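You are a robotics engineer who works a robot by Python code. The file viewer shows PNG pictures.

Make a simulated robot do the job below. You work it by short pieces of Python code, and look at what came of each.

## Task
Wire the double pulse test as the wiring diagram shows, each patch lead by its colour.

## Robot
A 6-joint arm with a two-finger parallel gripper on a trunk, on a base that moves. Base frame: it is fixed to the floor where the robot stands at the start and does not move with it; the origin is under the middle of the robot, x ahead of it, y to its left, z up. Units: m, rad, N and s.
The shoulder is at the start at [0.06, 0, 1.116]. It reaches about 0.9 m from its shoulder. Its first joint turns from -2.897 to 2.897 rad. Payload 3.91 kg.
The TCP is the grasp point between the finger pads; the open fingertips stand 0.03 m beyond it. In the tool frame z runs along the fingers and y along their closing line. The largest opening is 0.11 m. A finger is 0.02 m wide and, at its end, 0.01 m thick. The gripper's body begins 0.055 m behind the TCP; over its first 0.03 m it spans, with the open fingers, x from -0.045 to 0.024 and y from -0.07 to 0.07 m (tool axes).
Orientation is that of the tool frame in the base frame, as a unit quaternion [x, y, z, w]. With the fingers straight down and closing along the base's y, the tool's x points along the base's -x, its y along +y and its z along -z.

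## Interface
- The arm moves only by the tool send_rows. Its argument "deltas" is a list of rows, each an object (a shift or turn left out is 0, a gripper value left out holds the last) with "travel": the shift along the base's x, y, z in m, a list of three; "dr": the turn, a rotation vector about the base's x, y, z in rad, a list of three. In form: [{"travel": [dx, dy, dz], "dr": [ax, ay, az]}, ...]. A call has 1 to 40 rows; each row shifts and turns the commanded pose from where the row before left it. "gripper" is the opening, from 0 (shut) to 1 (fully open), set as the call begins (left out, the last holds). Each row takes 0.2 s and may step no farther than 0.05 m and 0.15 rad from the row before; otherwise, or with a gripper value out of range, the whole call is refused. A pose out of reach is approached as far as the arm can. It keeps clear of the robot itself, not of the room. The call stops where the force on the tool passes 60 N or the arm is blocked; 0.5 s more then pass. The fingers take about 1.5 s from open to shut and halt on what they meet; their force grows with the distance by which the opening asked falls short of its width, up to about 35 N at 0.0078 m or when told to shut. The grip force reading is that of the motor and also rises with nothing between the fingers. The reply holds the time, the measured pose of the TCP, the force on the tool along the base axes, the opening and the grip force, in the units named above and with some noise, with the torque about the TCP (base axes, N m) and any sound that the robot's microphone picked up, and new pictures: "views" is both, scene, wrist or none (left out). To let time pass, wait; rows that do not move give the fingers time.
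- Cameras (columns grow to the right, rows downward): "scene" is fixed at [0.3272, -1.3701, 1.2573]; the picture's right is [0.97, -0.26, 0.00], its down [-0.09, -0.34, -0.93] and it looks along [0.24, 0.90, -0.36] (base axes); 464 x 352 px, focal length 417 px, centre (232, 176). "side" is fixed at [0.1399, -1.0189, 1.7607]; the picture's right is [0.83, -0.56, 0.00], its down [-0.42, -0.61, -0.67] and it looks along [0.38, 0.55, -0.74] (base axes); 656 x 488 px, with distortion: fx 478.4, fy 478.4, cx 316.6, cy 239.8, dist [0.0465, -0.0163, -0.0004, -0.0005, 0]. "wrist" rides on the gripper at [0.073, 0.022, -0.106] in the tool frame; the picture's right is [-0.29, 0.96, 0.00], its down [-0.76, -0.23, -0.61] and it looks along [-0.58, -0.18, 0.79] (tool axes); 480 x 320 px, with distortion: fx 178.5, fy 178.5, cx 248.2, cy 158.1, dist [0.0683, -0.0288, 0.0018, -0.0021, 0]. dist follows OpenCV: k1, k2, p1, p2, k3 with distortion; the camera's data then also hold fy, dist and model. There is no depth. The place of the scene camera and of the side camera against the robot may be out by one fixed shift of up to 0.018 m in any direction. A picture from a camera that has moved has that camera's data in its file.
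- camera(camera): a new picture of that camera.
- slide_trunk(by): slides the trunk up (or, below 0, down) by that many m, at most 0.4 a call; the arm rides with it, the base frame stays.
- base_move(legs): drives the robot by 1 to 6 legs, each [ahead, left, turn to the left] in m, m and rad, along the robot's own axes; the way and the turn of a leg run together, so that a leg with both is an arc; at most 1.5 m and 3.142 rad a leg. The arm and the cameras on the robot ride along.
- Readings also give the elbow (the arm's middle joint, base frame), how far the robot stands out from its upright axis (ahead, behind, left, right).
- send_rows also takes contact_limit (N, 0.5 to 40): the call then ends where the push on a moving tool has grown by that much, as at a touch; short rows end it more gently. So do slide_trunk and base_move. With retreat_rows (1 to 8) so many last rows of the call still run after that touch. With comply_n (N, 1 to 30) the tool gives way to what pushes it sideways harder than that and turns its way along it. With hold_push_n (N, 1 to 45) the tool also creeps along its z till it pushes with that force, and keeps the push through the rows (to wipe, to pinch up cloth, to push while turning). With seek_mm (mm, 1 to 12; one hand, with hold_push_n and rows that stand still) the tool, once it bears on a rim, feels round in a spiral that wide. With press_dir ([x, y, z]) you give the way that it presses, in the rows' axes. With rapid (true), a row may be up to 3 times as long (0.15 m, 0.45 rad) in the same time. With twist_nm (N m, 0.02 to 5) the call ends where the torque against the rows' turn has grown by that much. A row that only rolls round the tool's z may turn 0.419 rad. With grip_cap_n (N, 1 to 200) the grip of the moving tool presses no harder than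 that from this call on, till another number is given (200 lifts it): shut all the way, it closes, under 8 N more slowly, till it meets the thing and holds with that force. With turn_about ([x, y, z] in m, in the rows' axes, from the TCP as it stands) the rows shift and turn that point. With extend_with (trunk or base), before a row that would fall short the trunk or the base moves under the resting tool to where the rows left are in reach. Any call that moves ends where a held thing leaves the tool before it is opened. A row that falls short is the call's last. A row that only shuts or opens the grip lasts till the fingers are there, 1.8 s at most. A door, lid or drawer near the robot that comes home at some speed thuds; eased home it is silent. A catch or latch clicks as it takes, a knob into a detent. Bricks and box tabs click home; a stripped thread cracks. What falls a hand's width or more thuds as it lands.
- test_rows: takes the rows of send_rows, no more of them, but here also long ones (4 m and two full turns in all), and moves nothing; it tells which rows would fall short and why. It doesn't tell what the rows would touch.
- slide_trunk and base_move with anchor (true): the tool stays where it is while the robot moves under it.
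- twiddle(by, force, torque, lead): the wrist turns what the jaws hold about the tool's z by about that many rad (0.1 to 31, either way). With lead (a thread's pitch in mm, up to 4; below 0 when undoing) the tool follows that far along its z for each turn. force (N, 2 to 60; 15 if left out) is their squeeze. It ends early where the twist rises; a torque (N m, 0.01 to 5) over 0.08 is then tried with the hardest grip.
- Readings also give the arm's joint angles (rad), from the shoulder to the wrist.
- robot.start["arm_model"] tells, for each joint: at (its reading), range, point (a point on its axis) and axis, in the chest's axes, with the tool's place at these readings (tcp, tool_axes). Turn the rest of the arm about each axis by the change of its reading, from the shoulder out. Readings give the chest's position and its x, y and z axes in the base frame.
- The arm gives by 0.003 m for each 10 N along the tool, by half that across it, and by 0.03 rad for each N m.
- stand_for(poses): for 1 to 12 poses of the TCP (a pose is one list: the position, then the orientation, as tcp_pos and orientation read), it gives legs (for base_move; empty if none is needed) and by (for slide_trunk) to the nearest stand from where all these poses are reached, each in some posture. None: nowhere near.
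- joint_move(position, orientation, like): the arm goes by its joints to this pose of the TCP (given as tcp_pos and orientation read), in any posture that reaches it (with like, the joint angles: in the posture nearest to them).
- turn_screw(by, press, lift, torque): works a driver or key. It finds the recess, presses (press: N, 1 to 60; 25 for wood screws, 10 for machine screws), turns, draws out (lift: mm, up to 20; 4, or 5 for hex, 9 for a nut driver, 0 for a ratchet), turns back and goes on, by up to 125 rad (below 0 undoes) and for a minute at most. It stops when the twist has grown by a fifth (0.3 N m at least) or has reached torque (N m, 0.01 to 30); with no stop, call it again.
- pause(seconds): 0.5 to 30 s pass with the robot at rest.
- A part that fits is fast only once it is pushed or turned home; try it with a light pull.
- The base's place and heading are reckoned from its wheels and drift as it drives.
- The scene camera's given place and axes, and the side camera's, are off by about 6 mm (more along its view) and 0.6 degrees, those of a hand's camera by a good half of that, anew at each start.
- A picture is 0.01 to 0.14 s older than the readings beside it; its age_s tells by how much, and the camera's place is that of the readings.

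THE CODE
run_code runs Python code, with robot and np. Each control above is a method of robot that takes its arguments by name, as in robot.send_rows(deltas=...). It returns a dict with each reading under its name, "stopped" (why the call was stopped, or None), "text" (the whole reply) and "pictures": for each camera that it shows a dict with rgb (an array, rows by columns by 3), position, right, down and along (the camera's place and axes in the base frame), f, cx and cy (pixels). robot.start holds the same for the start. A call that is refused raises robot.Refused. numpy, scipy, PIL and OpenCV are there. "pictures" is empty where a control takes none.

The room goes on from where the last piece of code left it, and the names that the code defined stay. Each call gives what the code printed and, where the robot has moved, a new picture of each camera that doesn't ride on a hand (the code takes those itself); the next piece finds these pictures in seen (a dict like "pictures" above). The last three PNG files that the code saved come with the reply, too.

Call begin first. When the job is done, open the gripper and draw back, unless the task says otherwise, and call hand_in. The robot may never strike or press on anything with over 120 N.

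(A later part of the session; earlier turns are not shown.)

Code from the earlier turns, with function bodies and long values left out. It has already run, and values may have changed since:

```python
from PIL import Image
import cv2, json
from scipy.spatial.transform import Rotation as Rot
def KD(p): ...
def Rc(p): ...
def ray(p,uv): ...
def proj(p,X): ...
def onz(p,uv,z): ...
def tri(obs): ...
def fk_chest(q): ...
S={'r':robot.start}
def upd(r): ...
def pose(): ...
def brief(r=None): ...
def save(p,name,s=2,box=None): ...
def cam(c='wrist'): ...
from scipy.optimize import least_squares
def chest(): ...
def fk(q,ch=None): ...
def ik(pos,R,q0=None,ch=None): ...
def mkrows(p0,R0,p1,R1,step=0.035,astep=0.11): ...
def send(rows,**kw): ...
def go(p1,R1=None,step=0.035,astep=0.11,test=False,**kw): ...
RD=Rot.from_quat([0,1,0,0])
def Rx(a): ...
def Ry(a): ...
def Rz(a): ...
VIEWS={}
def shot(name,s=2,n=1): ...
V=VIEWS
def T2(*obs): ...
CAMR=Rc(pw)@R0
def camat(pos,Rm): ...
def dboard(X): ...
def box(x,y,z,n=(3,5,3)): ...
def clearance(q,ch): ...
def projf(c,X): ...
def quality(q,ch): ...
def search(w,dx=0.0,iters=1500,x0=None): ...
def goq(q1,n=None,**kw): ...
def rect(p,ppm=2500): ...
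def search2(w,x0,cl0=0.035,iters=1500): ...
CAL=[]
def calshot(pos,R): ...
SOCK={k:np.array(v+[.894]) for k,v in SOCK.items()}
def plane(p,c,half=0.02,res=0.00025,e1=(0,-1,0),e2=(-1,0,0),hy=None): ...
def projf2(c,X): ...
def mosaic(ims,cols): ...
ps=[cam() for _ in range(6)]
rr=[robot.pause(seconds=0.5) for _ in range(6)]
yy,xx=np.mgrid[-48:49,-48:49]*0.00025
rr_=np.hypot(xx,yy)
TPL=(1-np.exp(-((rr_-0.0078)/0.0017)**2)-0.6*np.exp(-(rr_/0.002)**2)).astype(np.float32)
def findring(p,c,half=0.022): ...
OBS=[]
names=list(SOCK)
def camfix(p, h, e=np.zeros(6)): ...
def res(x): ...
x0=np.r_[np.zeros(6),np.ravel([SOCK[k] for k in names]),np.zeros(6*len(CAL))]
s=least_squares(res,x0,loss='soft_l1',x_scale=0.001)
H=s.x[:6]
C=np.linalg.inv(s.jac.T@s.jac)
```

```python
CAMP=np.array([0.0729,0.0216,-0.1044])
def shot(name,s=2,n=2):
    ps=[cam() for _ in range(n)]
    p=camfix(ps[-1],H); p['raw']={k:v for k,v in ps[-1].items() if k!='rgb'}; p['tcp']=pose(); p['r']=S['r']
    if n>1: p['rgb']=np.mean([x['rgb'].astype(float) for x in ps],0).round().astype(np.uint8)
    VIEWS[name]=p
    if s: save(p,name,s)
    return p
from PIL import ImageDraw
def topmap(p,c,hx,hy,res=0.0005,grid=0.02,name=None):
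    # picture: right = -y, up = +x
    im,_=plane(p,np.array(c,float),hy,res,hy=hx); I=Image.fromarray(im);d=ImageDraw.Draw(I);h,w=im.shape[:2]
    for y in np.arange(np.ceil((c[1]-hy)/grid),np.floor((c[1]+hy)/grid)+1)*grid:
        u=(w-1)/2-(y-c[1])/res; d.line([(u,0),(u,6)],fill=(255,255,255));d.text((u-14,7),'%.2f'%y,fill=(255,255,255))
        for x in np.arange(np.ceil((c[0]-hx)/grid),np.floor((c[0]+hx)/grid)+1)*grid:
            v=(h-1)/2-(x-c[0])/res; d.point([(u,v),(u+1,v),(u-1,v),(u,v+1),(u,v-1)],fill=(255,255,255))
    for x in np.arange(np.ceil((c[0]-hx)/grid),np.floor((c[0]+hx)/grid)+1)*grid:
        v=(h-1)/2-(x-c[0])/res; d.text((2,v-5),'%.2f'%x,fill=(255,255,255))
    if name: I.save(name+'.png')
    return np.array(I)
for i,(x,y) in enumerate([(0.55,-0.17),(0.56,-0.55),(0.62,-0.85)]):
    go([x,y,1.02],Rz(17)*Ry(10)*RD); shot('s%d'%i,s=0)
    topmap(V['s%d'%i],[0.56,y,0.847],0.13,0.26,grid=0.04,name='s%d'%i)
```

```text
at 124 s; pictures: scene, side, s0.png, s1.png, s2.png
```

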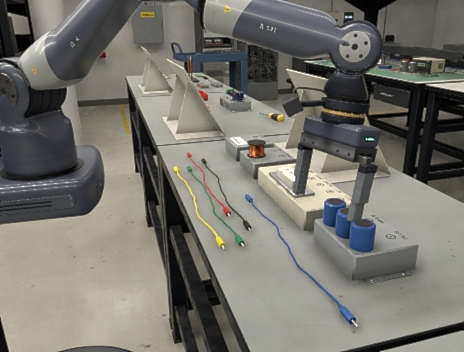

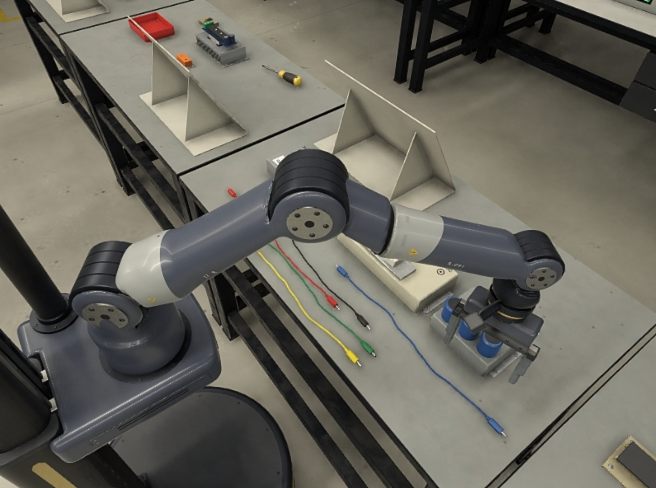

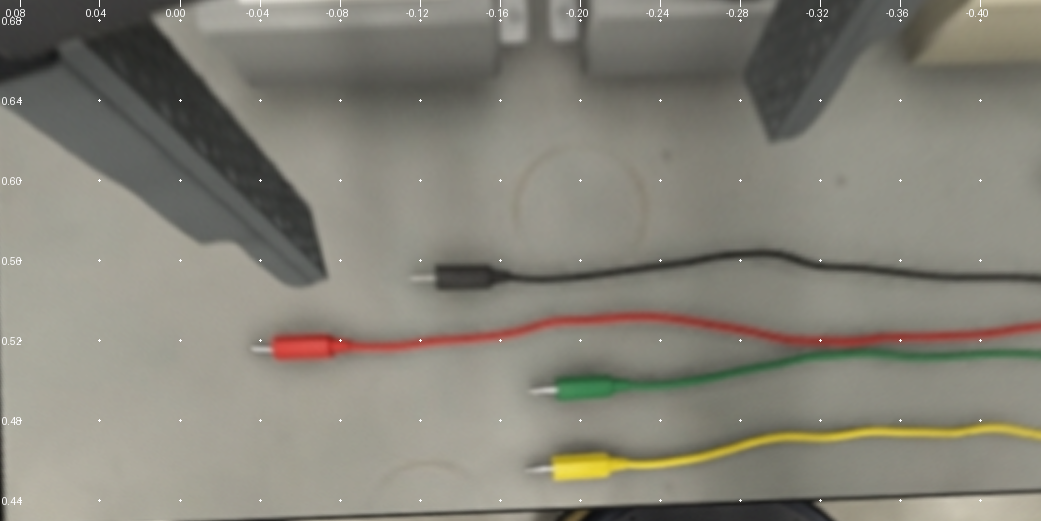

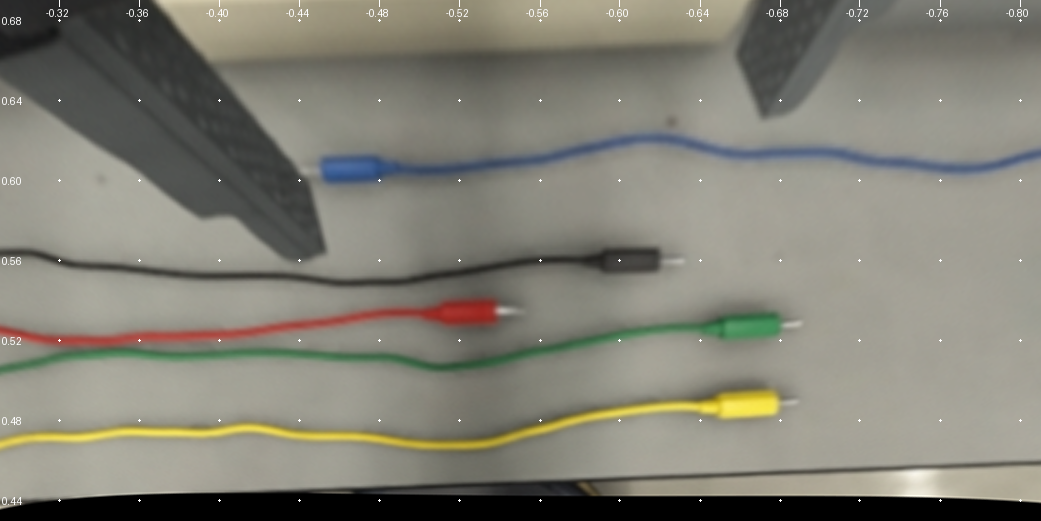

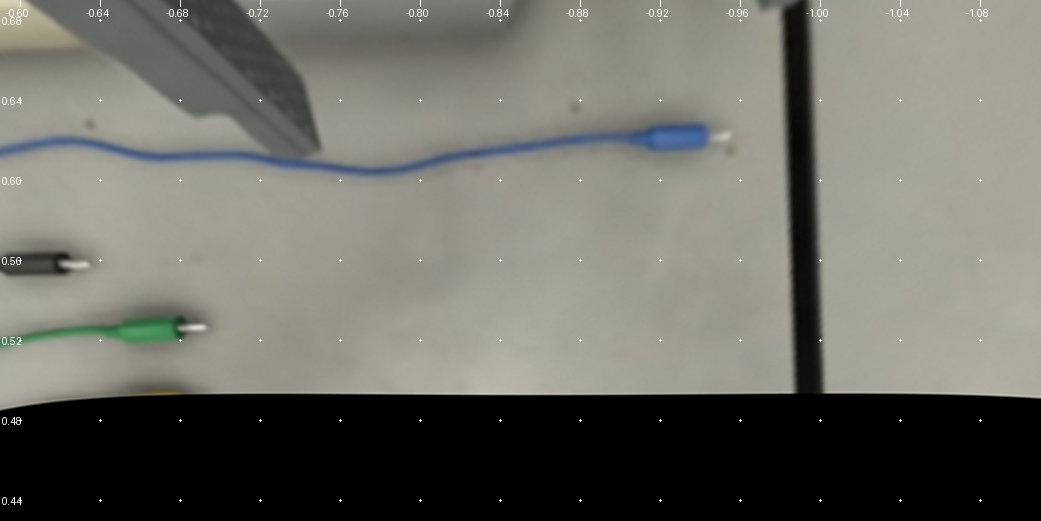

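```python
def Rpick(h,th=55):
    h=np.array([h[0],h[1],0.]);h/=np.linalg.norm(h);t=np.radians(th);Z=np.array([0,0,1.])
    z=np.sin(t)*h-np.cos(t)*Z;x=np.cos(t)*h+np.sin(t)*Z
    return Rot.from_matrix(np.c_[x,np.cross(z,x),z])
def Rins(az=2,phi=35): return Rz(az)*Ry(-phi)*RD
c0,Rch0=chest()
for dz in (0,-0.1,-0.2):
    ch=(c0+[0,0,dz],Rch0); print('dz',dz)
    for nm,pos,R,q0 in [('blk-',[.56,-.58,.865],Rpick([0,-1]),[0,.7,0,1.6,1,1,-2]),('yel-',[.487,-.64,.865],Rpick([0,-1]),[0,.7,0,1.6,1,1,-2]),('yel+',[.457,-.22,.865],Rpick([0,1]),[0,.7,0,1.6,-1,1,2]),('blk+',[.56,-.3,.865],Rpick([0,1]),[0,.7,0,1.6,-1,1,2]),
        ('PLUS',[.765,-.8,.93],Rins(),[0,.7,0,1.4,0,.6,0]),('HIGH',[.755,-.485,.93],Rins(),[0,.7,0,1.4,0,.6,0]),('OUT',[.74,-.124,.93],Rins(),[0,.7,0,1.4,0,.6,0])]:
        q,e=ik(np.array(pos),R,q0,ch);print(' ',nm,q.round(2),round(e,4))
for nm,a,b in [('cap',('c0',(22,140)),('c1',(62,260))),('mod',('c0',(479,118)),('c1',(437,95)))]:
    print(nm,tri([(camfix(V[k],H),np.array(u)/2) for k,u in (a,b)]))
```

```text
dz 0
  blk- [-0.15  1.2   0.    1.58 -1.2   1.05 -0.42] 0.0
  yel- [-0.01  1.16  0.    1.83 -1.47  0.97 -0.18] 0.0
  yel+ [-0.27  1.16  0.    1.89  1.77  0.94  0.11] 0.0
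  blk+ [-0.02  1.19  0.    1.6   1.34  1.    0.42] 0.0
  PLUS [ 0.57  1.22  0.    0.9   0.63  0.6  -1.07] 0.0
  HIGH [ 0.02  1.    0.    1.41  0.31  0.13 -0.37] 0.0
  OUT [-0.64  1.19  0.    0.98 -0.66  0.55  1.08] 0.0
dz -0.1
  blk- [-0.15  0.93  0.    1.68 -1.12  1.12 -0.59] 0.0
  yel- [-0.01  0.85  0.    1.94 -1.34  1.   -0.42] 0.0
  yel+ [-0.27  0.84  0.    2.    1.61  0.91  0.37] 0.0
  blk+ [-0.02  0.93  0.    1.69  1.24  1.04  0.61] 0.0
  PLUS [ 0.57  1.06  0.    0.9   0.52  0.74 -0.93] 0.0
  HIGH [ 0.02  0.8   0.    1.41  0.12  0.33 -0.17] 0.0
  OUT [-0.64  1.02  0.    0.98 -0.53  0.69  0.92] 0.0
dz -0.2
  blk- [-0.15  0.69  0.    1.69 -1.04  1.23 -0.81] 0.0
  yel- [-0.01  0.56  0.    1.95 -1.18  1.09 -0.73] 0.0
  yel+ [-0.27  0.53  0.    2.01  1.38  0.93  0.75] 0.0
  blk+ [-0.02  0.68  0.    1.7   1.13  1.13  0.86] 0.0
  PLUS [ 0.57  0.94  0.    0.8   0.43  0.93 -0.8 ] 0.0
  HIGH [ 0.02  0.64  0.    1.32  0.07  0.56 -0.12] 0.0
  OUT [-0.64  0.9   0.    0.88 -0.43  0.88  0.78] 0.0
cap (array([ 0.7045, -0.7261,  0.9298]), array([0.0024, 0.0024]))
mod (array([ 0.697 , -0.5104,  0.9198]), array([0.0002, 0.0002]))
at 124 s; pictures: none, as the robot has not moved
```

```python
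go([0.58,-0.58,1.15],Rz(17)*RD)
upd(robot.slide_trunk(by=-0.15))
ZT=0.840; RP=0.0065
def unit(v): v=np.array(v,float); return v/np.linalg.norm(v)
def grasp_pose(face,h,back=0.017,lift=0.001,th=55,zt=None):
    h=unit([h[0],h[1],0]);R=Rpick(h,th)
    A=np.array([face[0],face[1],(ZT if zt is None else zt)+lift])-h*back
    return A-R.apply([-0.01,0,0.03]),R
def plugpts(face,d):
    d=unit(d);a=unit(np.cross(d,[0.3,0.5,0.81]));b=np.cross(d,a);t=np.linspace(0,2*np.pi,24)[:,None];c=np.cos(t)*a+np.sin(t)*b
    return np.vstack([face+RP*c,face-0.028*d+RP*c]),np.vstack([face+0.002*c,face+0.0125*d+0.002*c])
def overlay(p,plugs=(),pts=(),box=None,s=6,name='o',half=(70,50)):
    if box is None:
        u=projf2(p,plugs[0][0] if len(plugs) else pts[0])[0][0].astype(int);box=(u[0]-half[0],u[1]-half[1],u[0]+half[0],u[1]+half[1])
    im=np.array(Image.fromarray(p['rgb']).crop(box).resize(((box[2]-box[0])*s,(box[3]-box[1])*s),Image.BICUBIC))
    f=lambda X:((projf2(p,X)[0]-box[:2]+0.5)*s-0.5).round().astype(np.int32)
    for face,d in plugs:
        for X in plugpts(np.array(face),d): cv2.polylines(im,[cv2.convexHull(f(X))],True,(255,0,255),1)
    for X in pts: cv2.drawMarker(im,tuple(int(v) for v in f(X)[0]),(0,255,255),cv2.MARKER_CROSS,12,1)
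    if name: Image.fromarray(im).save(name+'.png')
    return im
face=np.array([0.5595,-0.6205,ZT+RP]);h=np.array([0.0,-1,0])
pg,Rg=grasp_pose(face,h)
go([0.56,-0.58,1.0],Rz(90)*RD,gripper=0.026/0.11)
go(pg+[0,0,0.04],Rg); brief(); print(S['r']['joint angles'])
p=shot('w'); overlay(p,[(face,h)])
```

```text
t 135.1 pos [0.5597, -0.5851, 0.906] q [-0.625, 0.627, -0.328, -0.329] F [-0.2, 0.6, -0.2] T [0.0, 0.02, -0.03] open 0.0254 gf 0.0 stop None
[-0.141, 0.709, 0.0, 1.691, -1.054, 1.218, -0.794]
at 135 s; pictures: scene, side, w.png, o.png
```

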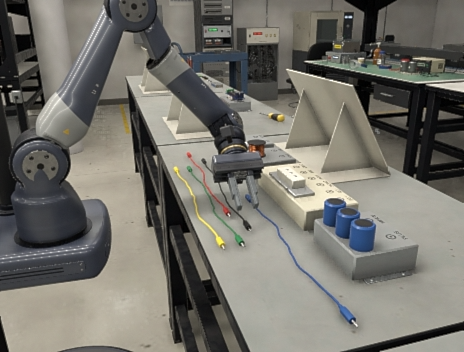

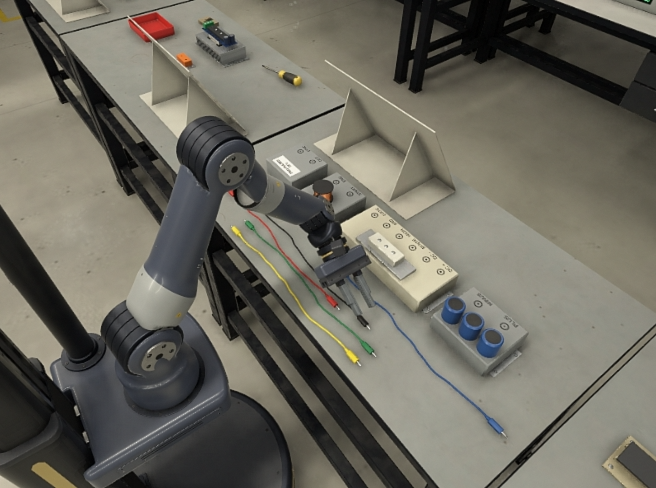

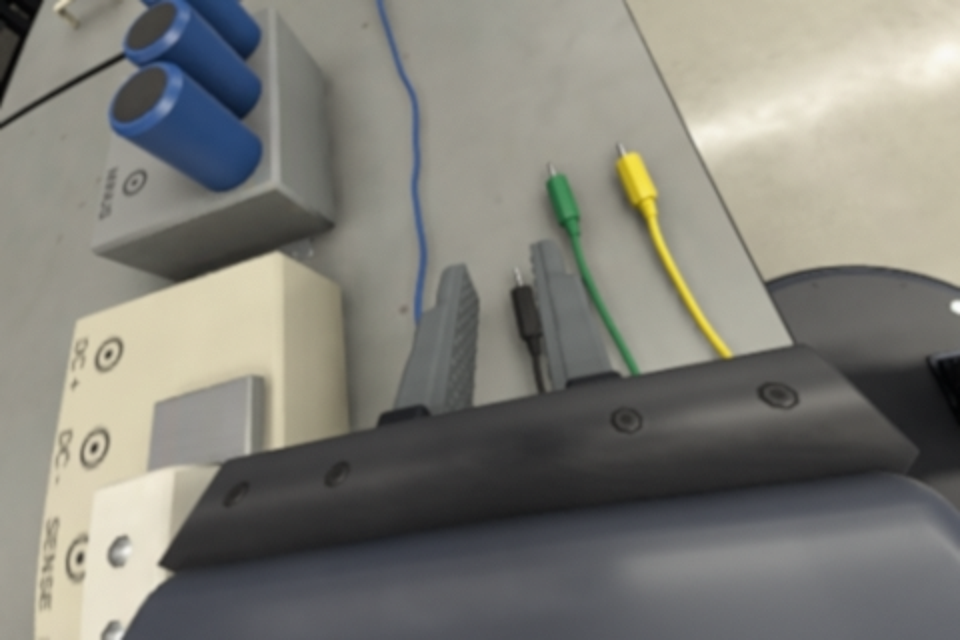

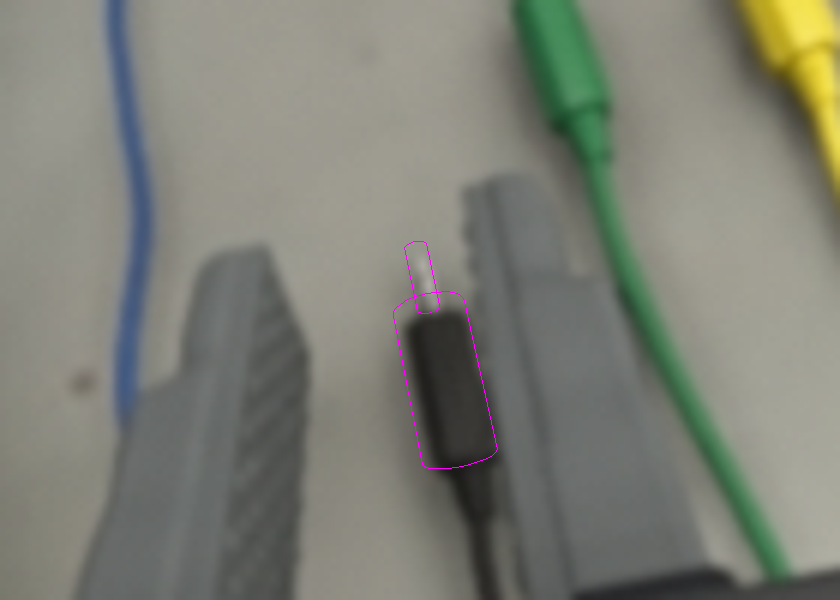

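```python
face[1]+=0.0012
pg,Rg=grasp_pose(face,h)
go(pg+[0,0,0.008],Rg,contact_limit=4); brief()
r=send([{'travel':[0,0,-0.0007]}]*22,contact_limit=2.5); brief(); print(pg)
p=shot('w')
def tcpc(p):
    raw=p['raw'];R_=Rot.from_matrix(Rc(raw).T@CAMR); return raw['position']-R_.apply(CAMP),R_
t_,R_=tcpc(p);print(t_,R_.apply([-0.01,0,0.03])+t_)
o=S['r']['opening']/2
overlay(p,[(face,h)],[t_+R_.apply([a,b,0.03]) for a in(-.01,.01) for b in(-o,o)]);
```

```text
t 136.7 pos [0.5608, -0.5823, 0.8775] q [-0.626, 0.628, -0.327, -0.327] F [-0.2, 0.6, 0.1] T [-0.01, -0.02, 0.02] open 0.0254 gf 0.0 stop None
STOPPED stopped in row 18: the force on the tool changed by as much as was asked; the commanded pose now lies on the row's line, as far along as the tool got
t 140.9 pos [0.559, -0.5818, 0.8658] q [-0.625, 0.629, -0.326, -0.329] F [-0.4, -2.1, 2.7] T [-0.08, 0.04, 0.01] open 0.0254 gf 0.4 stop stopped in row 18: the force on the tool changed by as much as was asked; the commanded pose now lies on the row's line, as far along as the tool got
[ 0.5595 -0.5835  0.8664]
[ 0.5593 -0.5815  0.8647] [ 0.5592 -0.6003  0.8393]
at 141 s; pictures: scene, side, w.png, o.png
```

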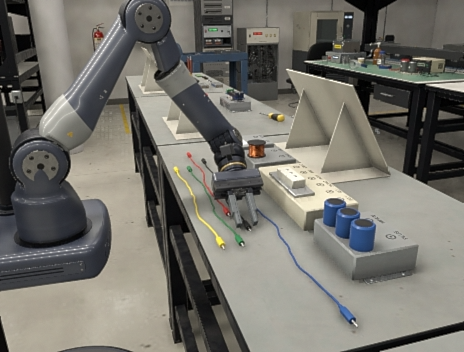

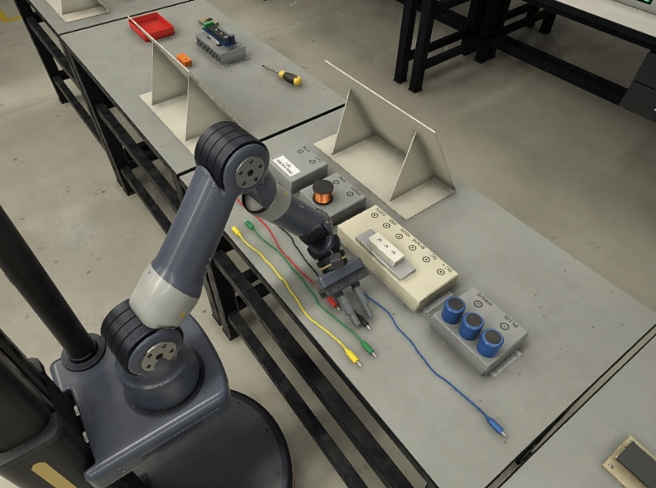

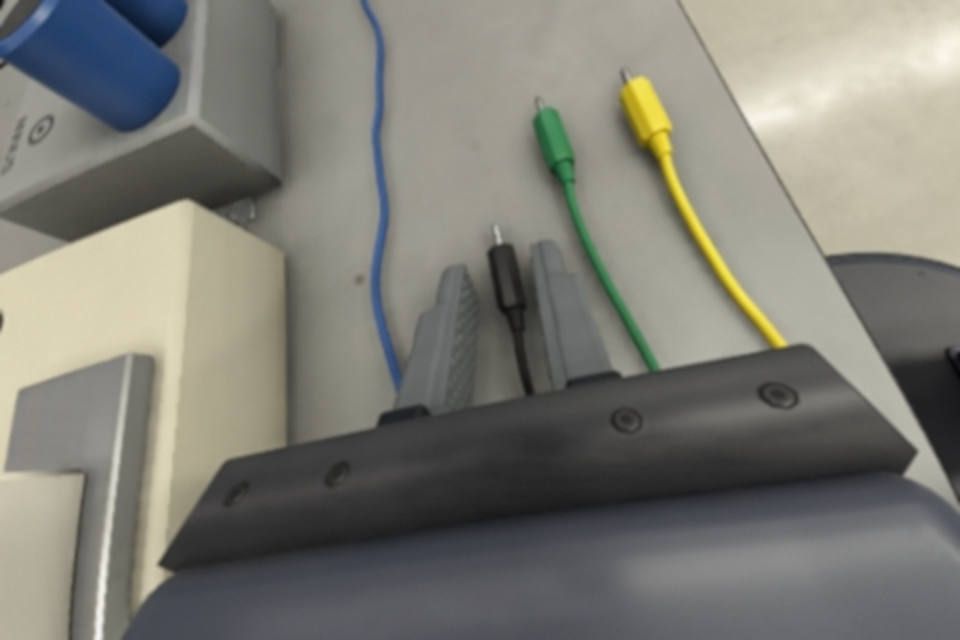

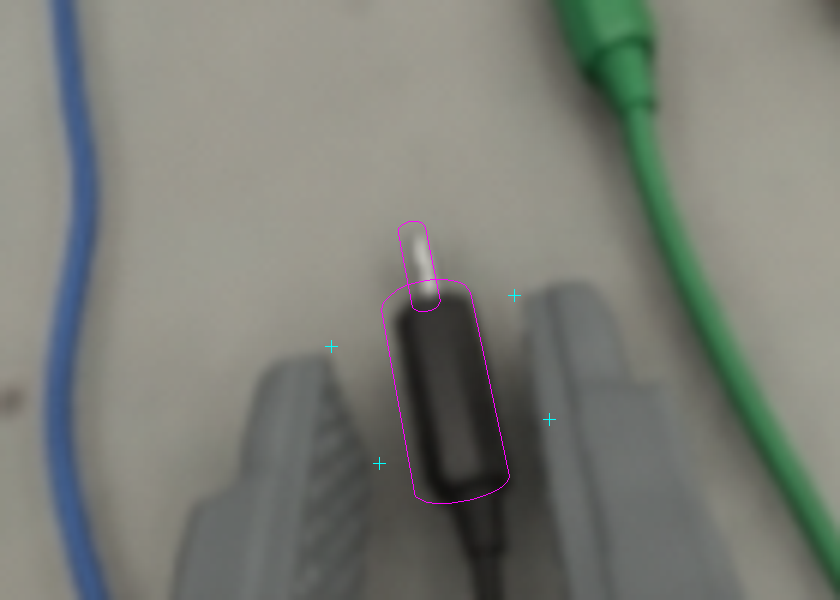

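```python
Z={'travel':[0,0,0]}
send([{'travel':[0,-0.0005,0.0012]},Z]); brief()
pre=shot('pre',s=0)
send([Z]*4,gripper=0); brief()
p1=shot('w1',s=0)
send([{'travel':[0,0,0.006]}]*5); brief()
p2=shot('w2',s=0)
BOX=(215,95,295,175)
def crop(p,box=BOX,s=5): return np.array(Image.fromarray(p['rgb']).crop(box).resize(((box[2]-box[0])*s,(box[3]-box[1])*s),Image.BICUBIC))
save(np.hstack([crop(x) for x in (pre,p1,p2)]),'m',1)
```

```text
t 141.5 pos [0.5607, -0.5818, 0.8671] q [-0.626, 0.628, -0.328, -0.327] F [-0.7, 0.7, 0.9] T [0.01, 0.01, 0.0] open 0.0254 gf 0.1 stop None
t 142.8 pos [0.5592, -0.5833, 0.8656] q [0.629, -0.625, 0.328, 0.326] F [0.2, 0.0, 0.2] T [0.01, 0.02, -0.03] open 0.0108 gf 35.4 stop None
t 144.2 pos [0.5588, -0.5835, 0.8971] q [0.629, -0.626, 0.328, 0.325] F [0.4, 0.7, 0.4] T [0.0, -0.03, 0.01] open 0.0108 gf 35.4 stop None
at 144 s; pictures: scene, side, m.png
```

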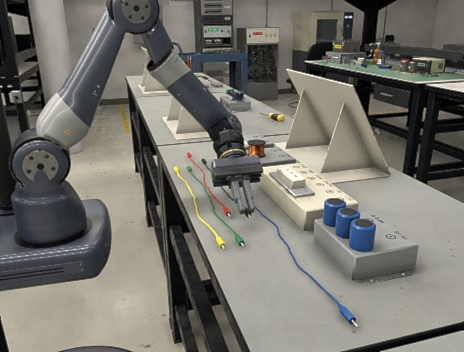

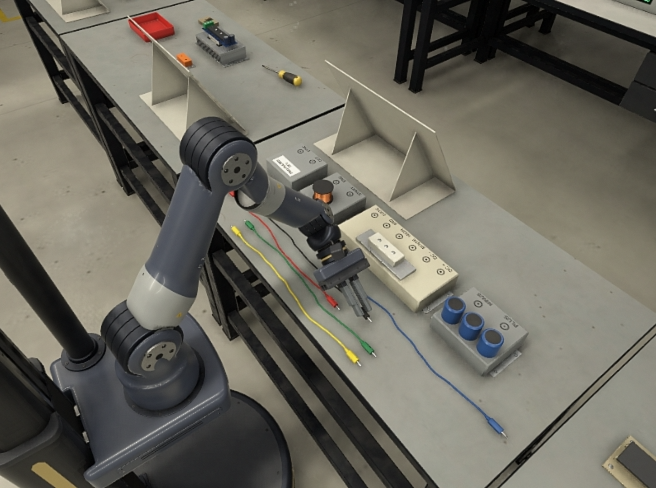

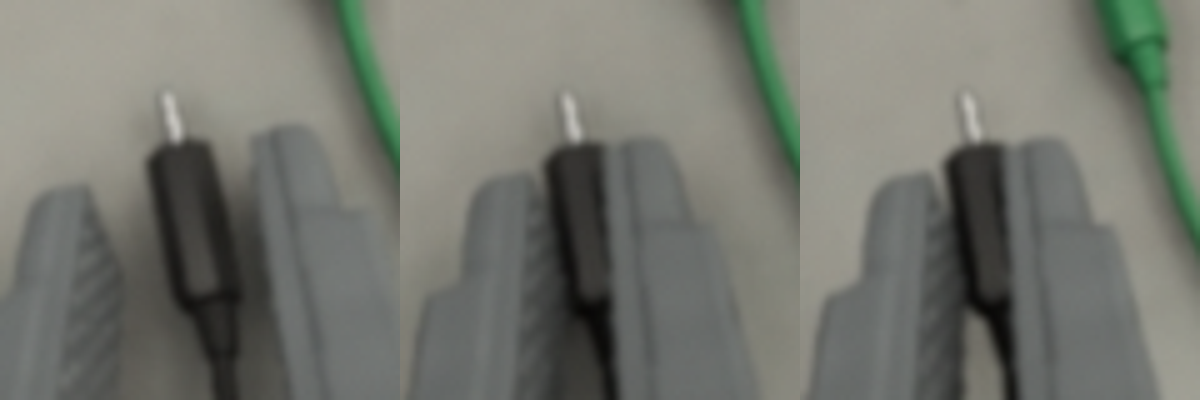

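```python
RP=0.006
DT=np.array([np.cos(np.radians(55)),0,np.sin(np.radians(55))]); UT=np.array([DT[2],0,-DT[0]])
go([0.58,-0.53,0.99],step=0.02)
go([0.64,-0.53,1.02],Rins(),step=0.02,astep=0.08); brief(); print(S['r']['joint angles'])
p3=shot('w',s=2)
save(np.hstack([crop(x) for x in (p1,p2,p3)]),'m',1)
```

```text
t 151.5 pos [0.6406, -0.5315, 1.0173] q [-0.017, 0.953, 0.004, 0.302] F [1.1, 0.6, 0.7] T [0.0, -0.03, 0.02] open 0.0108 gf 35.3 stop None
[0.161, 0.328, 0.0, 1.663, 0.223, 0.555, -0.36]
at 152 s; pictures: scene, side, w.png, m.png
```

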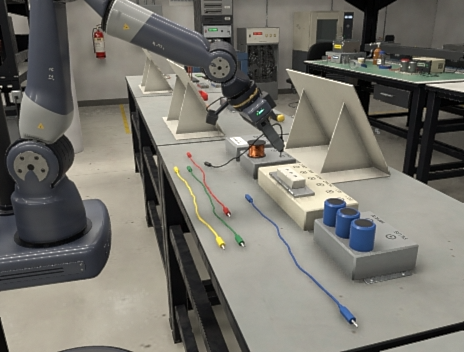

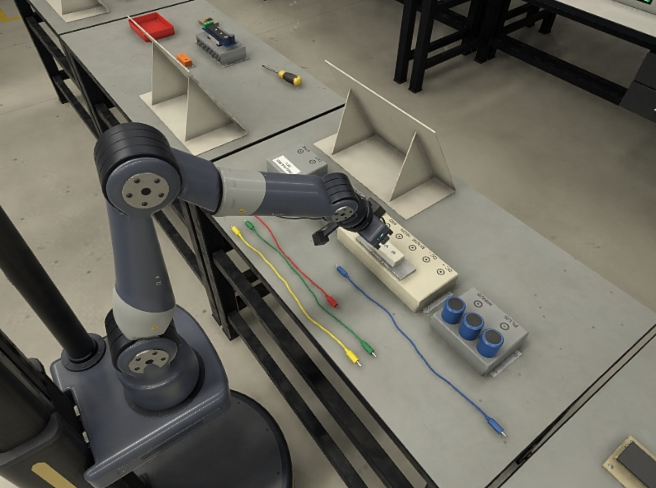

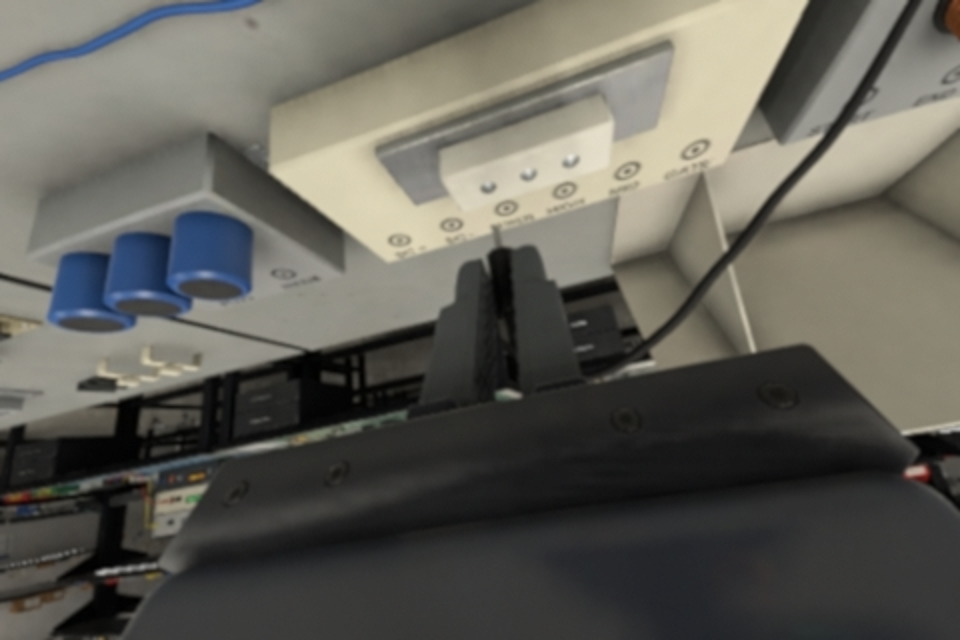

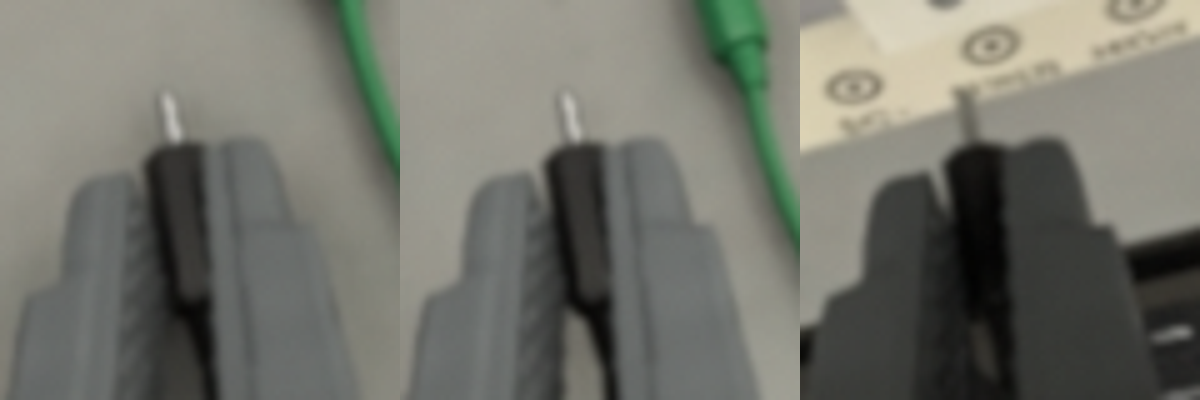

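```python
def cpx(u,v,box=BOX,s=5): return np.array([(u+.5)/s-.5+box[0],(v+.5)/s-.5+box[1]])
def inhand(p,uv):
    X=onz(p,uv,ZT+RP); t_,R_=tcpc(p); return R_.inv().apply(X-t_)
TIP=inhand(p1,cpx(165,92)); print('tip',TIP,'depth above A',(TIP-[-.01,0,.03])@UT,'along',(TIP-[-.01,0,.03])@DT)
def refine(p,minscore=0.72,verbose=True):
    ob=[]
    for k in SOCK:
        u0,z=projf2(p,SOCK[k])
        if z[0]<0.03 or np.linalg.norm(SOCK[k]-p['position'])>0.3: continue
        u,s=findring(p,SOCK[k],half=0.018)
        if s>minscore: ob.append((k,u,s))
    def f(e):
        c=camfix(p,np.zeros(6),e)
        return np.r_[np.ravel([(projf2(c,SOCK[k])[0][0]-u)/0.2 for k,u,s in ob]),e[:3]/0.0007,e[3:]/0.002]
    s=least_squares(f,np.zeros(6),loss='soft_l1',x_scale=0.001)
    c=camfix(p,np.zeros(6),s.x)
    if verbose: print('rings',[(k,round(float(s_),2)) for k,u,s_ in ob],'e',s.x,'res',np.abs(s.fun[:-6]).max()*.2 if ob else None)
    return c
def tipworld(p,c,TIP):
    # tip expressed in the (calibrated) camera frame, carried to the refined camera
    t_,R_=tcpc(p); Xc=Rc(p)@(t_+R_.apply(TIP)-p['position']); return c['position']+Rc(c).T@Xc
def tcp_for(tip,R): return np.array(tip)-R.apply(TIP)
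Ri=Rins(); tgt=SOCK['DC-']
go(tcp_for(tgt+[0,0,0.07],Ri),Ri,step=0.015)
go(tcp_for(tgt+[0,0,0.02],Ri),Ri,step=0.01,contact_limit=4); brief()
p=shot('w'); c=refine(p); tw=tipworld(p,c,TIP); print('tip-sock',tw-tgt)
overlay(c,[(tw+[0,0,.012],[0,0,-1])],[tgt],half=(50,40),s=8);
```

```text
tip [0.012  0.0004 0.0506] depth above A 0.006199971938493787 along 0.02945143735364963
t 157.1 pos [0.7475, -0.5782, 0.9568] q [-0.015, 0.954, 0.004, 0.3] F [0.2, -0.3, -0.1] T [-0.02, -0.02, 0.03] open 0.0108 gf 35.1 stop None
rings [('MINUS', 0.86), ('DC+', 0.92), ('DC-', 0.92), ('SENSE', 0.89), ('HIGH', 0.92), ('MID', 0.88)] e [ 0.0006  0.0005  0.0006  0.0011  0.0002 -0.0001] res 0.13993928515732534
tip-sock [-0.0002 -0.0004  0.0187]
at 157 s; pictures: scene, side, w.png, o.png
```

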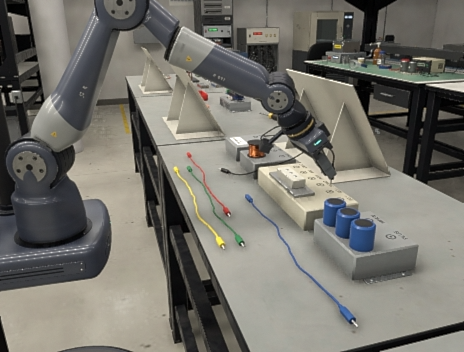

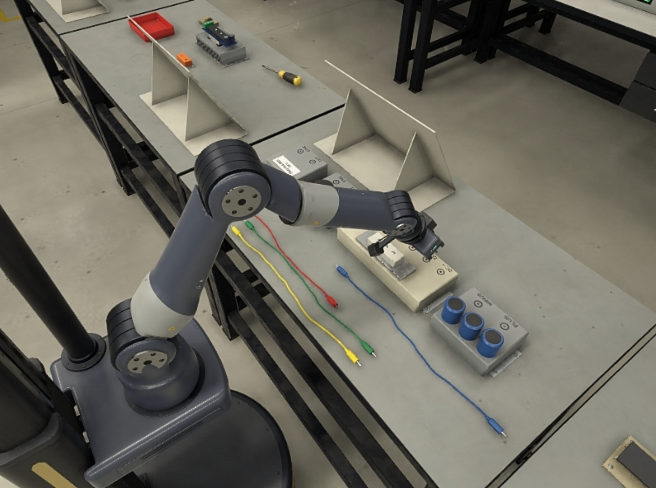

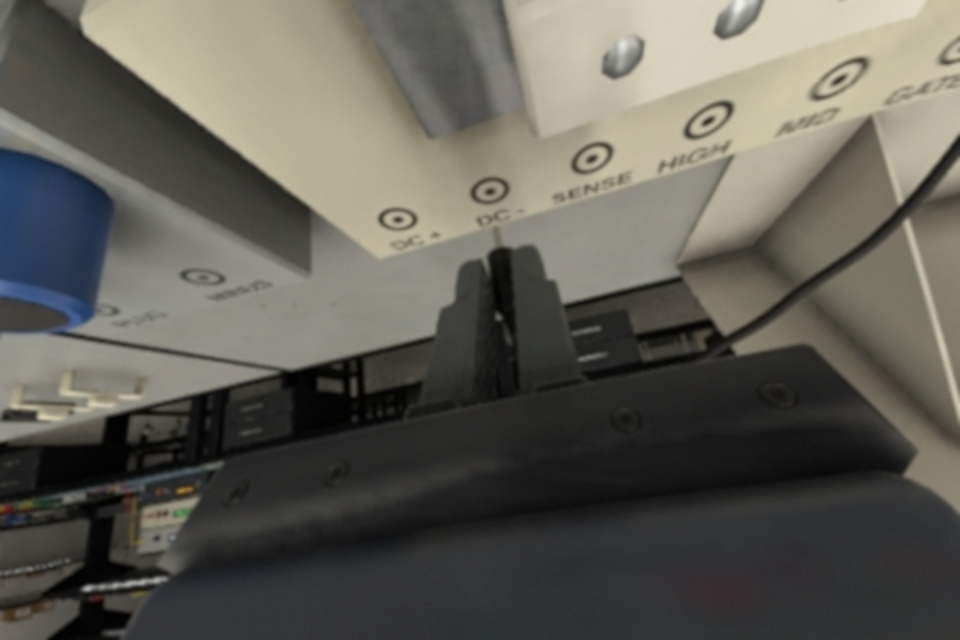

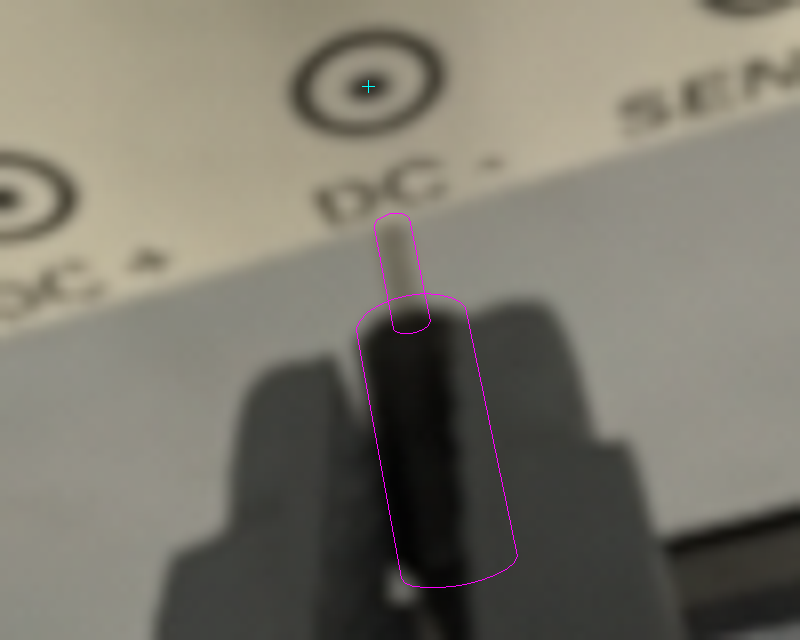

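```python
def state(tgt,show=False):
    p=shot('w',s=2 if show else 0); c=refine(p,verbose=False); tw=tipworld(p,c,TIP)
    r=S['r'];print('tip-sock mm',((tw-tgt)*1000).round(1),'F',r['contact_force'],'T',r['torque'],'stop',bool(r['stopped']));return p,c,tw
def rel(d,n=None,step=0.002,zeros=2,**kw):
    d=np.array(d,float);n=n or max(1,int(np.ceil(np.linalg.norm(d)/step)))
    r=upd(robot.send_rows(deltas=[{'travel':(d/n).tolist()}]*n+[Z]*zeros,**kw));return r
rel([0.0002,0.0004,-0.015],contact_limit=4); p,c,tw=state(tgt)
rel([*(tgt-tw)[:2]*0.7,0]);
ims=[crop(p)]
for i in range(4):
    r=rel([0,0,-0.003],step=0.001,contact_limit=5); p,c,tw=state(tgt); ims.append(crop(p))
    if r['stopped']: break
save(mosaic(ims,3),'m',1)
```

```text
tip-sock mm [0.7 0.5 3.5] F [0.5, -0.5, -0.4] T [-0.01, 0.0, -0.01] stop False
tip-sock mm [ 0.6 -0.1  0.5] F [-0.7, 0.9, 1.6] T [0.03, -0.01, 0.03] stop False
tip-sock mm [-1.1  0.4 -2.2] F [-1.1, 1.2, 1.0] T [0.06, 0.08, 0.0] stop False
tip-sock mm [-1.1  0.3 -3.7] F [-1.6, 2.2, 3.9] T [0.09, 0.01, 0.07] stop False
tip-sock mm [-1.2  0.5 -6.2] F [-2.1, 4.2, 4.9] T [0.2, 0.02, 0.08] stop False
at 165 s; pictures: scene, side, m.png
```

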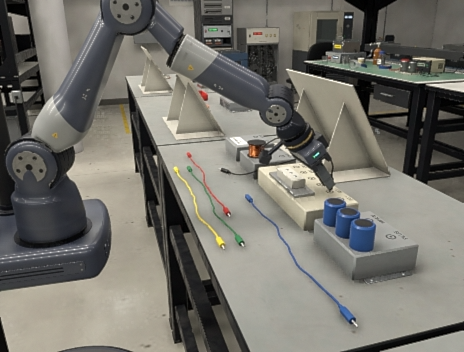

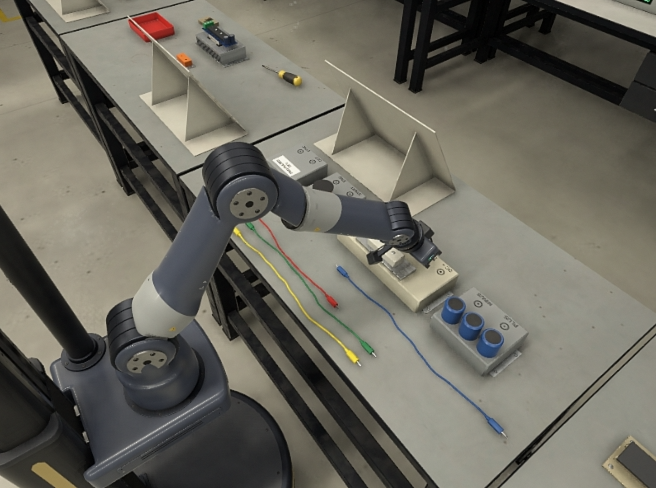

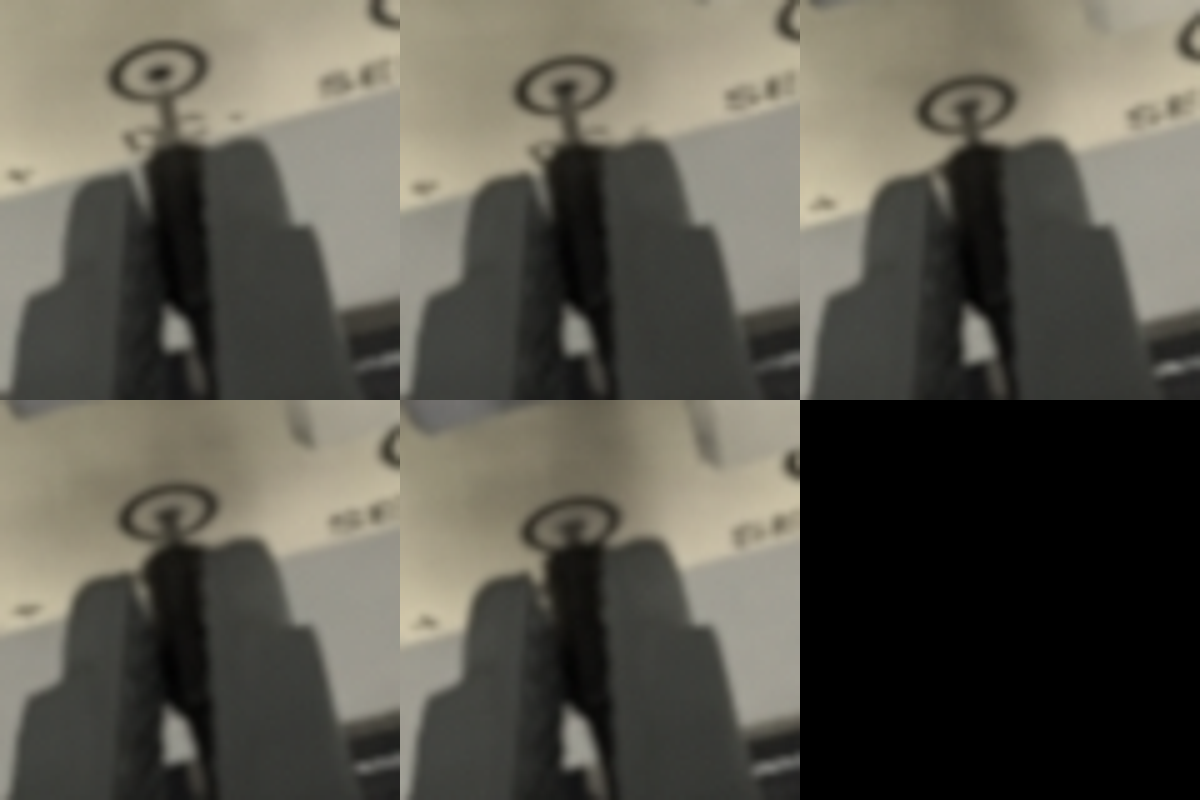

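```python
ims=[]
for i in range(6):
    F=np.array(S['r']['contact_force'])
    if F[2]>15: break
    r=rel([F[0]*0.00015,F[1]*0.00015,-0.002],step=0.0008,zeros=3,contact_limit=8); p,c,tw=state(tgt); ims.append(crop(p))
print(r['text'])
save(mosaic(ims,3),'m',1)
```

```text
tip-sock mm [-1.   0.2 -7. ] F [-2.1, 1.4, 6.2] T [0.13, -0.01, 0.07] stop False
tip-sock mm [-0.9  0.2 -8. ] F [-2.8, 0.0, 8.4] T [0.0, -0.02, 0.0] stop False
tip-sock mm [-1.1  0.3 -8.3] F [-3.2, 1.1, 10.7] T [-0.01, -0.05, 0.04] stop False
tip-sock mm [ -1.3   0.4 -12.4] F [-1.8, -0.5, 8.6] T [-0.02, -0.14, 0.0] stop False
tip-sock mm [ -1.1   0.4 -12.8] F [-1.1, -0.3, 11.0] T [0.03, -0.17, -0.02] stop False
tip-sock mm [ -1.    0.2 -13. ] F [1.8, 1.7, 13.7] T [0.02, -0.3, 0.02] stop False
time_s: 173.2
tcp_pos: [0.7457, -0.5787, 0.9245]
orientation: [-0.016, 0.951, 0.004, 0.309]
contact_force: [1.8, 1.7, 13.7]
mean force: [1.24, 1.76, 12.98]
torque: [0.02, -0.3, 0.02]
opening: 0.0108
grip_force: 35.0
joint angles: [0.216, 0.73, 0.0, 1.375, 0.354, 0.45, -0.538]
elbow: [0.3563, -0.5174, 1.2857]
joints allow a turn about the tool's z of: [3.491, -2.443]
trunk travel left (down, up): [-0.436, 0.154]
robot x, y, heading: [0.0825, -0.4668, -0.017]
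stands out: [0.689, 0.296, 0.296, 0.296]
chest position: [0.0846, -0.4698, 0.9963]
chest axes: [[0.9999, -0.0115, -0.0002], [0.0115, 0.9999, -0.0005], [0.0002, 0.0005, 1.0]]
at 173 s; pictures: scene, side, m.png
```

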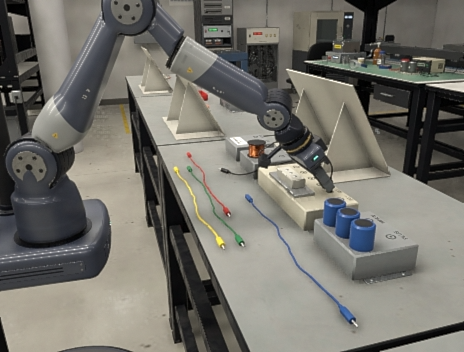

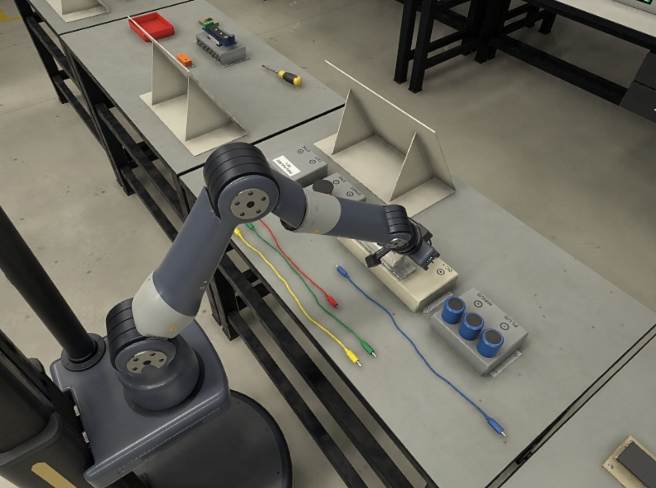

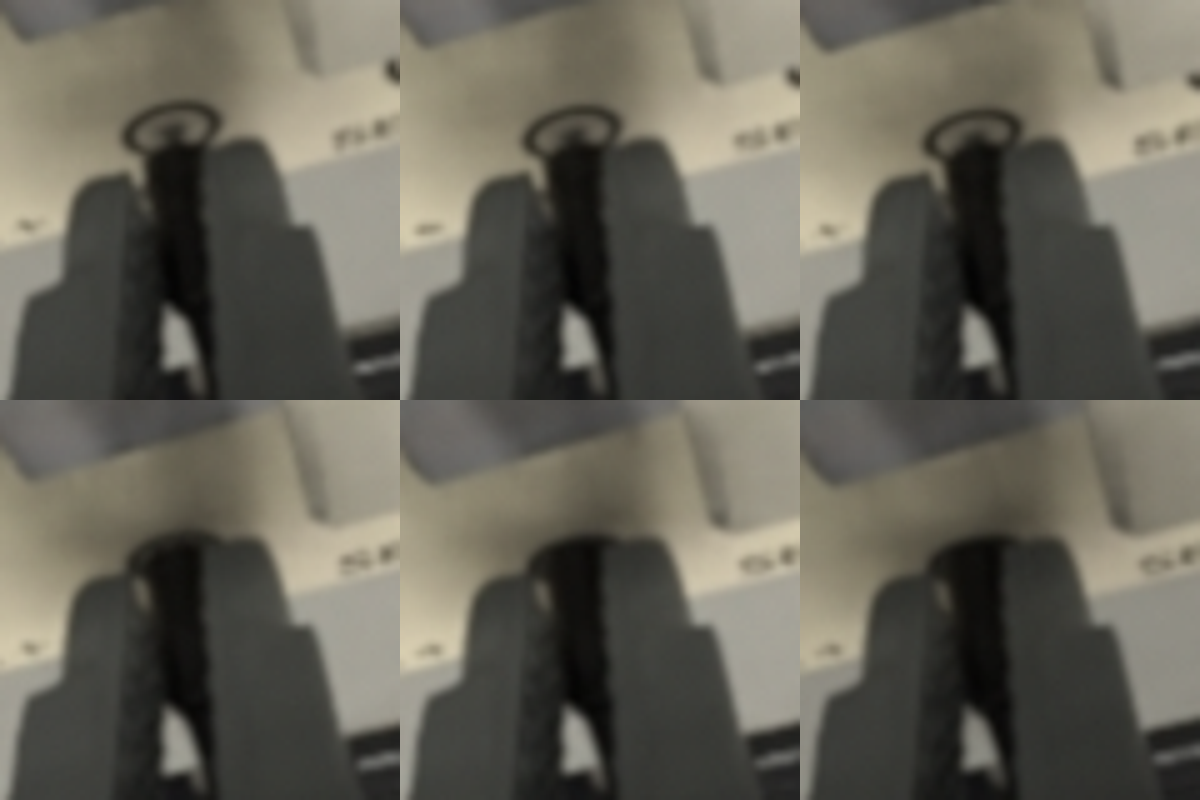

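```python
for i in range(2):
    F=np.array(S['r']['contact_force'])
    r=rel([F[0]*0.00015,F[1]*0.00015,-0.0018],step=0.0008,zeros=3,contact_limit=8); p,c,tw=state(tgt)
for i in range(10):
    F=np.array(S['r'].get('mean force',S['r']['contact_force']))
    if F[2]<-2.0: break
    r=rel([F[0]*0.00012,F[1]*0.00012,0.002 if F[2]>6 else 0.001],step=0.001,zeros=3); p,c,tw=state(tgt)
save(crop(p),'m',1)
```

```text
tip-sock mm [ -0.7   0.3 -13. ] F [-1.9, 1.3, 17.0] T [-0.02, -0.25, -0.02] stop False
tip-sock mm [ -1.2   0.5 -12.9] F [-1.9, 0.3, 20.2] T [0.01, -0.32, 0.03] stop False
tip-sock mm [ -1.1   0.4 -13. ] F [-0.5, 0.8, 18.4] T [-0.01, -0.28, 0.01] stop False
tip-sock mm [ -0.9   0.3 -13. ] F [0.1, -2.6, 12.8] T [-0.09, -0.26, -0.01] stop False
tip-sock mm [ -1.    0.4 -13. ] F [2.2, -1.3, 8.1] T [-0.08, -0.25, -0.07] stop False
tip-sock mm [ -0.7   0.2 -13. ] F [0.1, -0.7, 2.8] T [-0.05, -0.09, -0.01] stop False
tip-sock mm [ -1.2   0.4 -12.8] F [-0.7, 0.0, 3.1] T [-0.05, -0.11, 0.0] stop False
tip-sock mm [ -1.    0.3 -13. ] F [1.8, -1.2, 2.8] T [-0.04, -0.16, -0.03] stop False
tip-sock mm [ -0.6   0.2 -13.3] F [2.3, -1.2, -1.2] T [-0.07, -0.14, -0.04] stop False
tip-sock mm [ -1.    0.2 -12.9] F [0.6, -1.7, -2.8] T [-0.06, 0.03, -0.01] stop False
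at 186 s; pictures: scene, side, m.png
```

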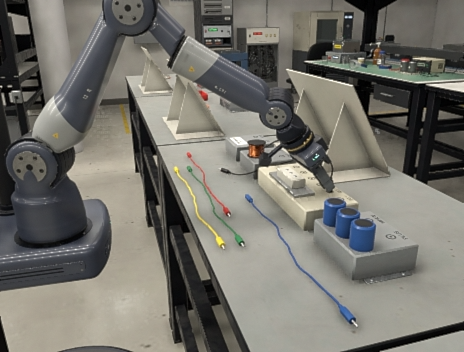

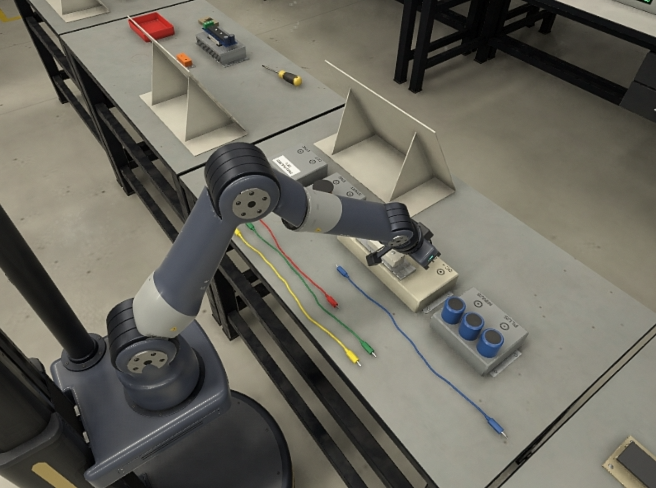

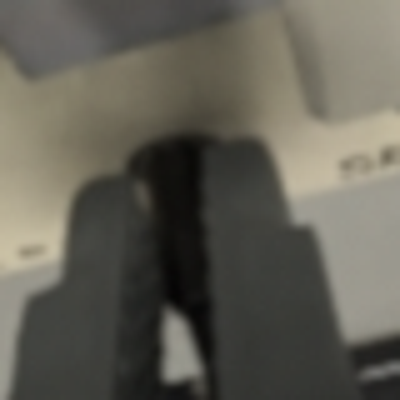

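```python
def release(opening=0.024):
    rel([0,0,0],n=1,zeros=3,gripper=opening/0.11); brief()
    _,R_=pose(); zt=R_.apply([0,0,1]); 
    rel(-zt*0.04,step=0.004,contact_limit=4); brief()
    rel(-zt*0.03+[0,0,0.04],step=0.015)
rel([0,0,-0.002],step=0.001); brief()
release(); shot('w')
go([0.60,-0.38,1.06],Rz(17)*Ry(5)*RD,gripper=1); p=shot('w2'); topmap(p,[0.60,-0.38,0.846],0.14,0.26,grid=0.04,name='t');
```

```text
t 186.5 pos [0.7466, -0.5771, 0.9247] q [-0.016, 0.953, 0.003, 0.303] F [2.2, -1.5, 0.6] T [-0.07, -0.08, -0.04] open 0.0108 gf 35.0 stop None
t 187.7 pos [0.7455, -0.5775, 0.9232] q [-0.016, 0.954, 0.004, 0.298] F [0.7, -0.7, 0.1] T [0.01, 0.01, -0.01] open 0.0239 gf 0.0 stop None
t 190.3 pos [0.7243, -0.577, 0.956] q [-0.016, 0.954, 0.004, 0.298] F [-0.7, 0.7, -0.2] T [0.01, -0.01, -0.01] open 0.0239 gf 0.0 stop None
at 194 s; pictures: scene, side, w.png, w2.png, t.png
```

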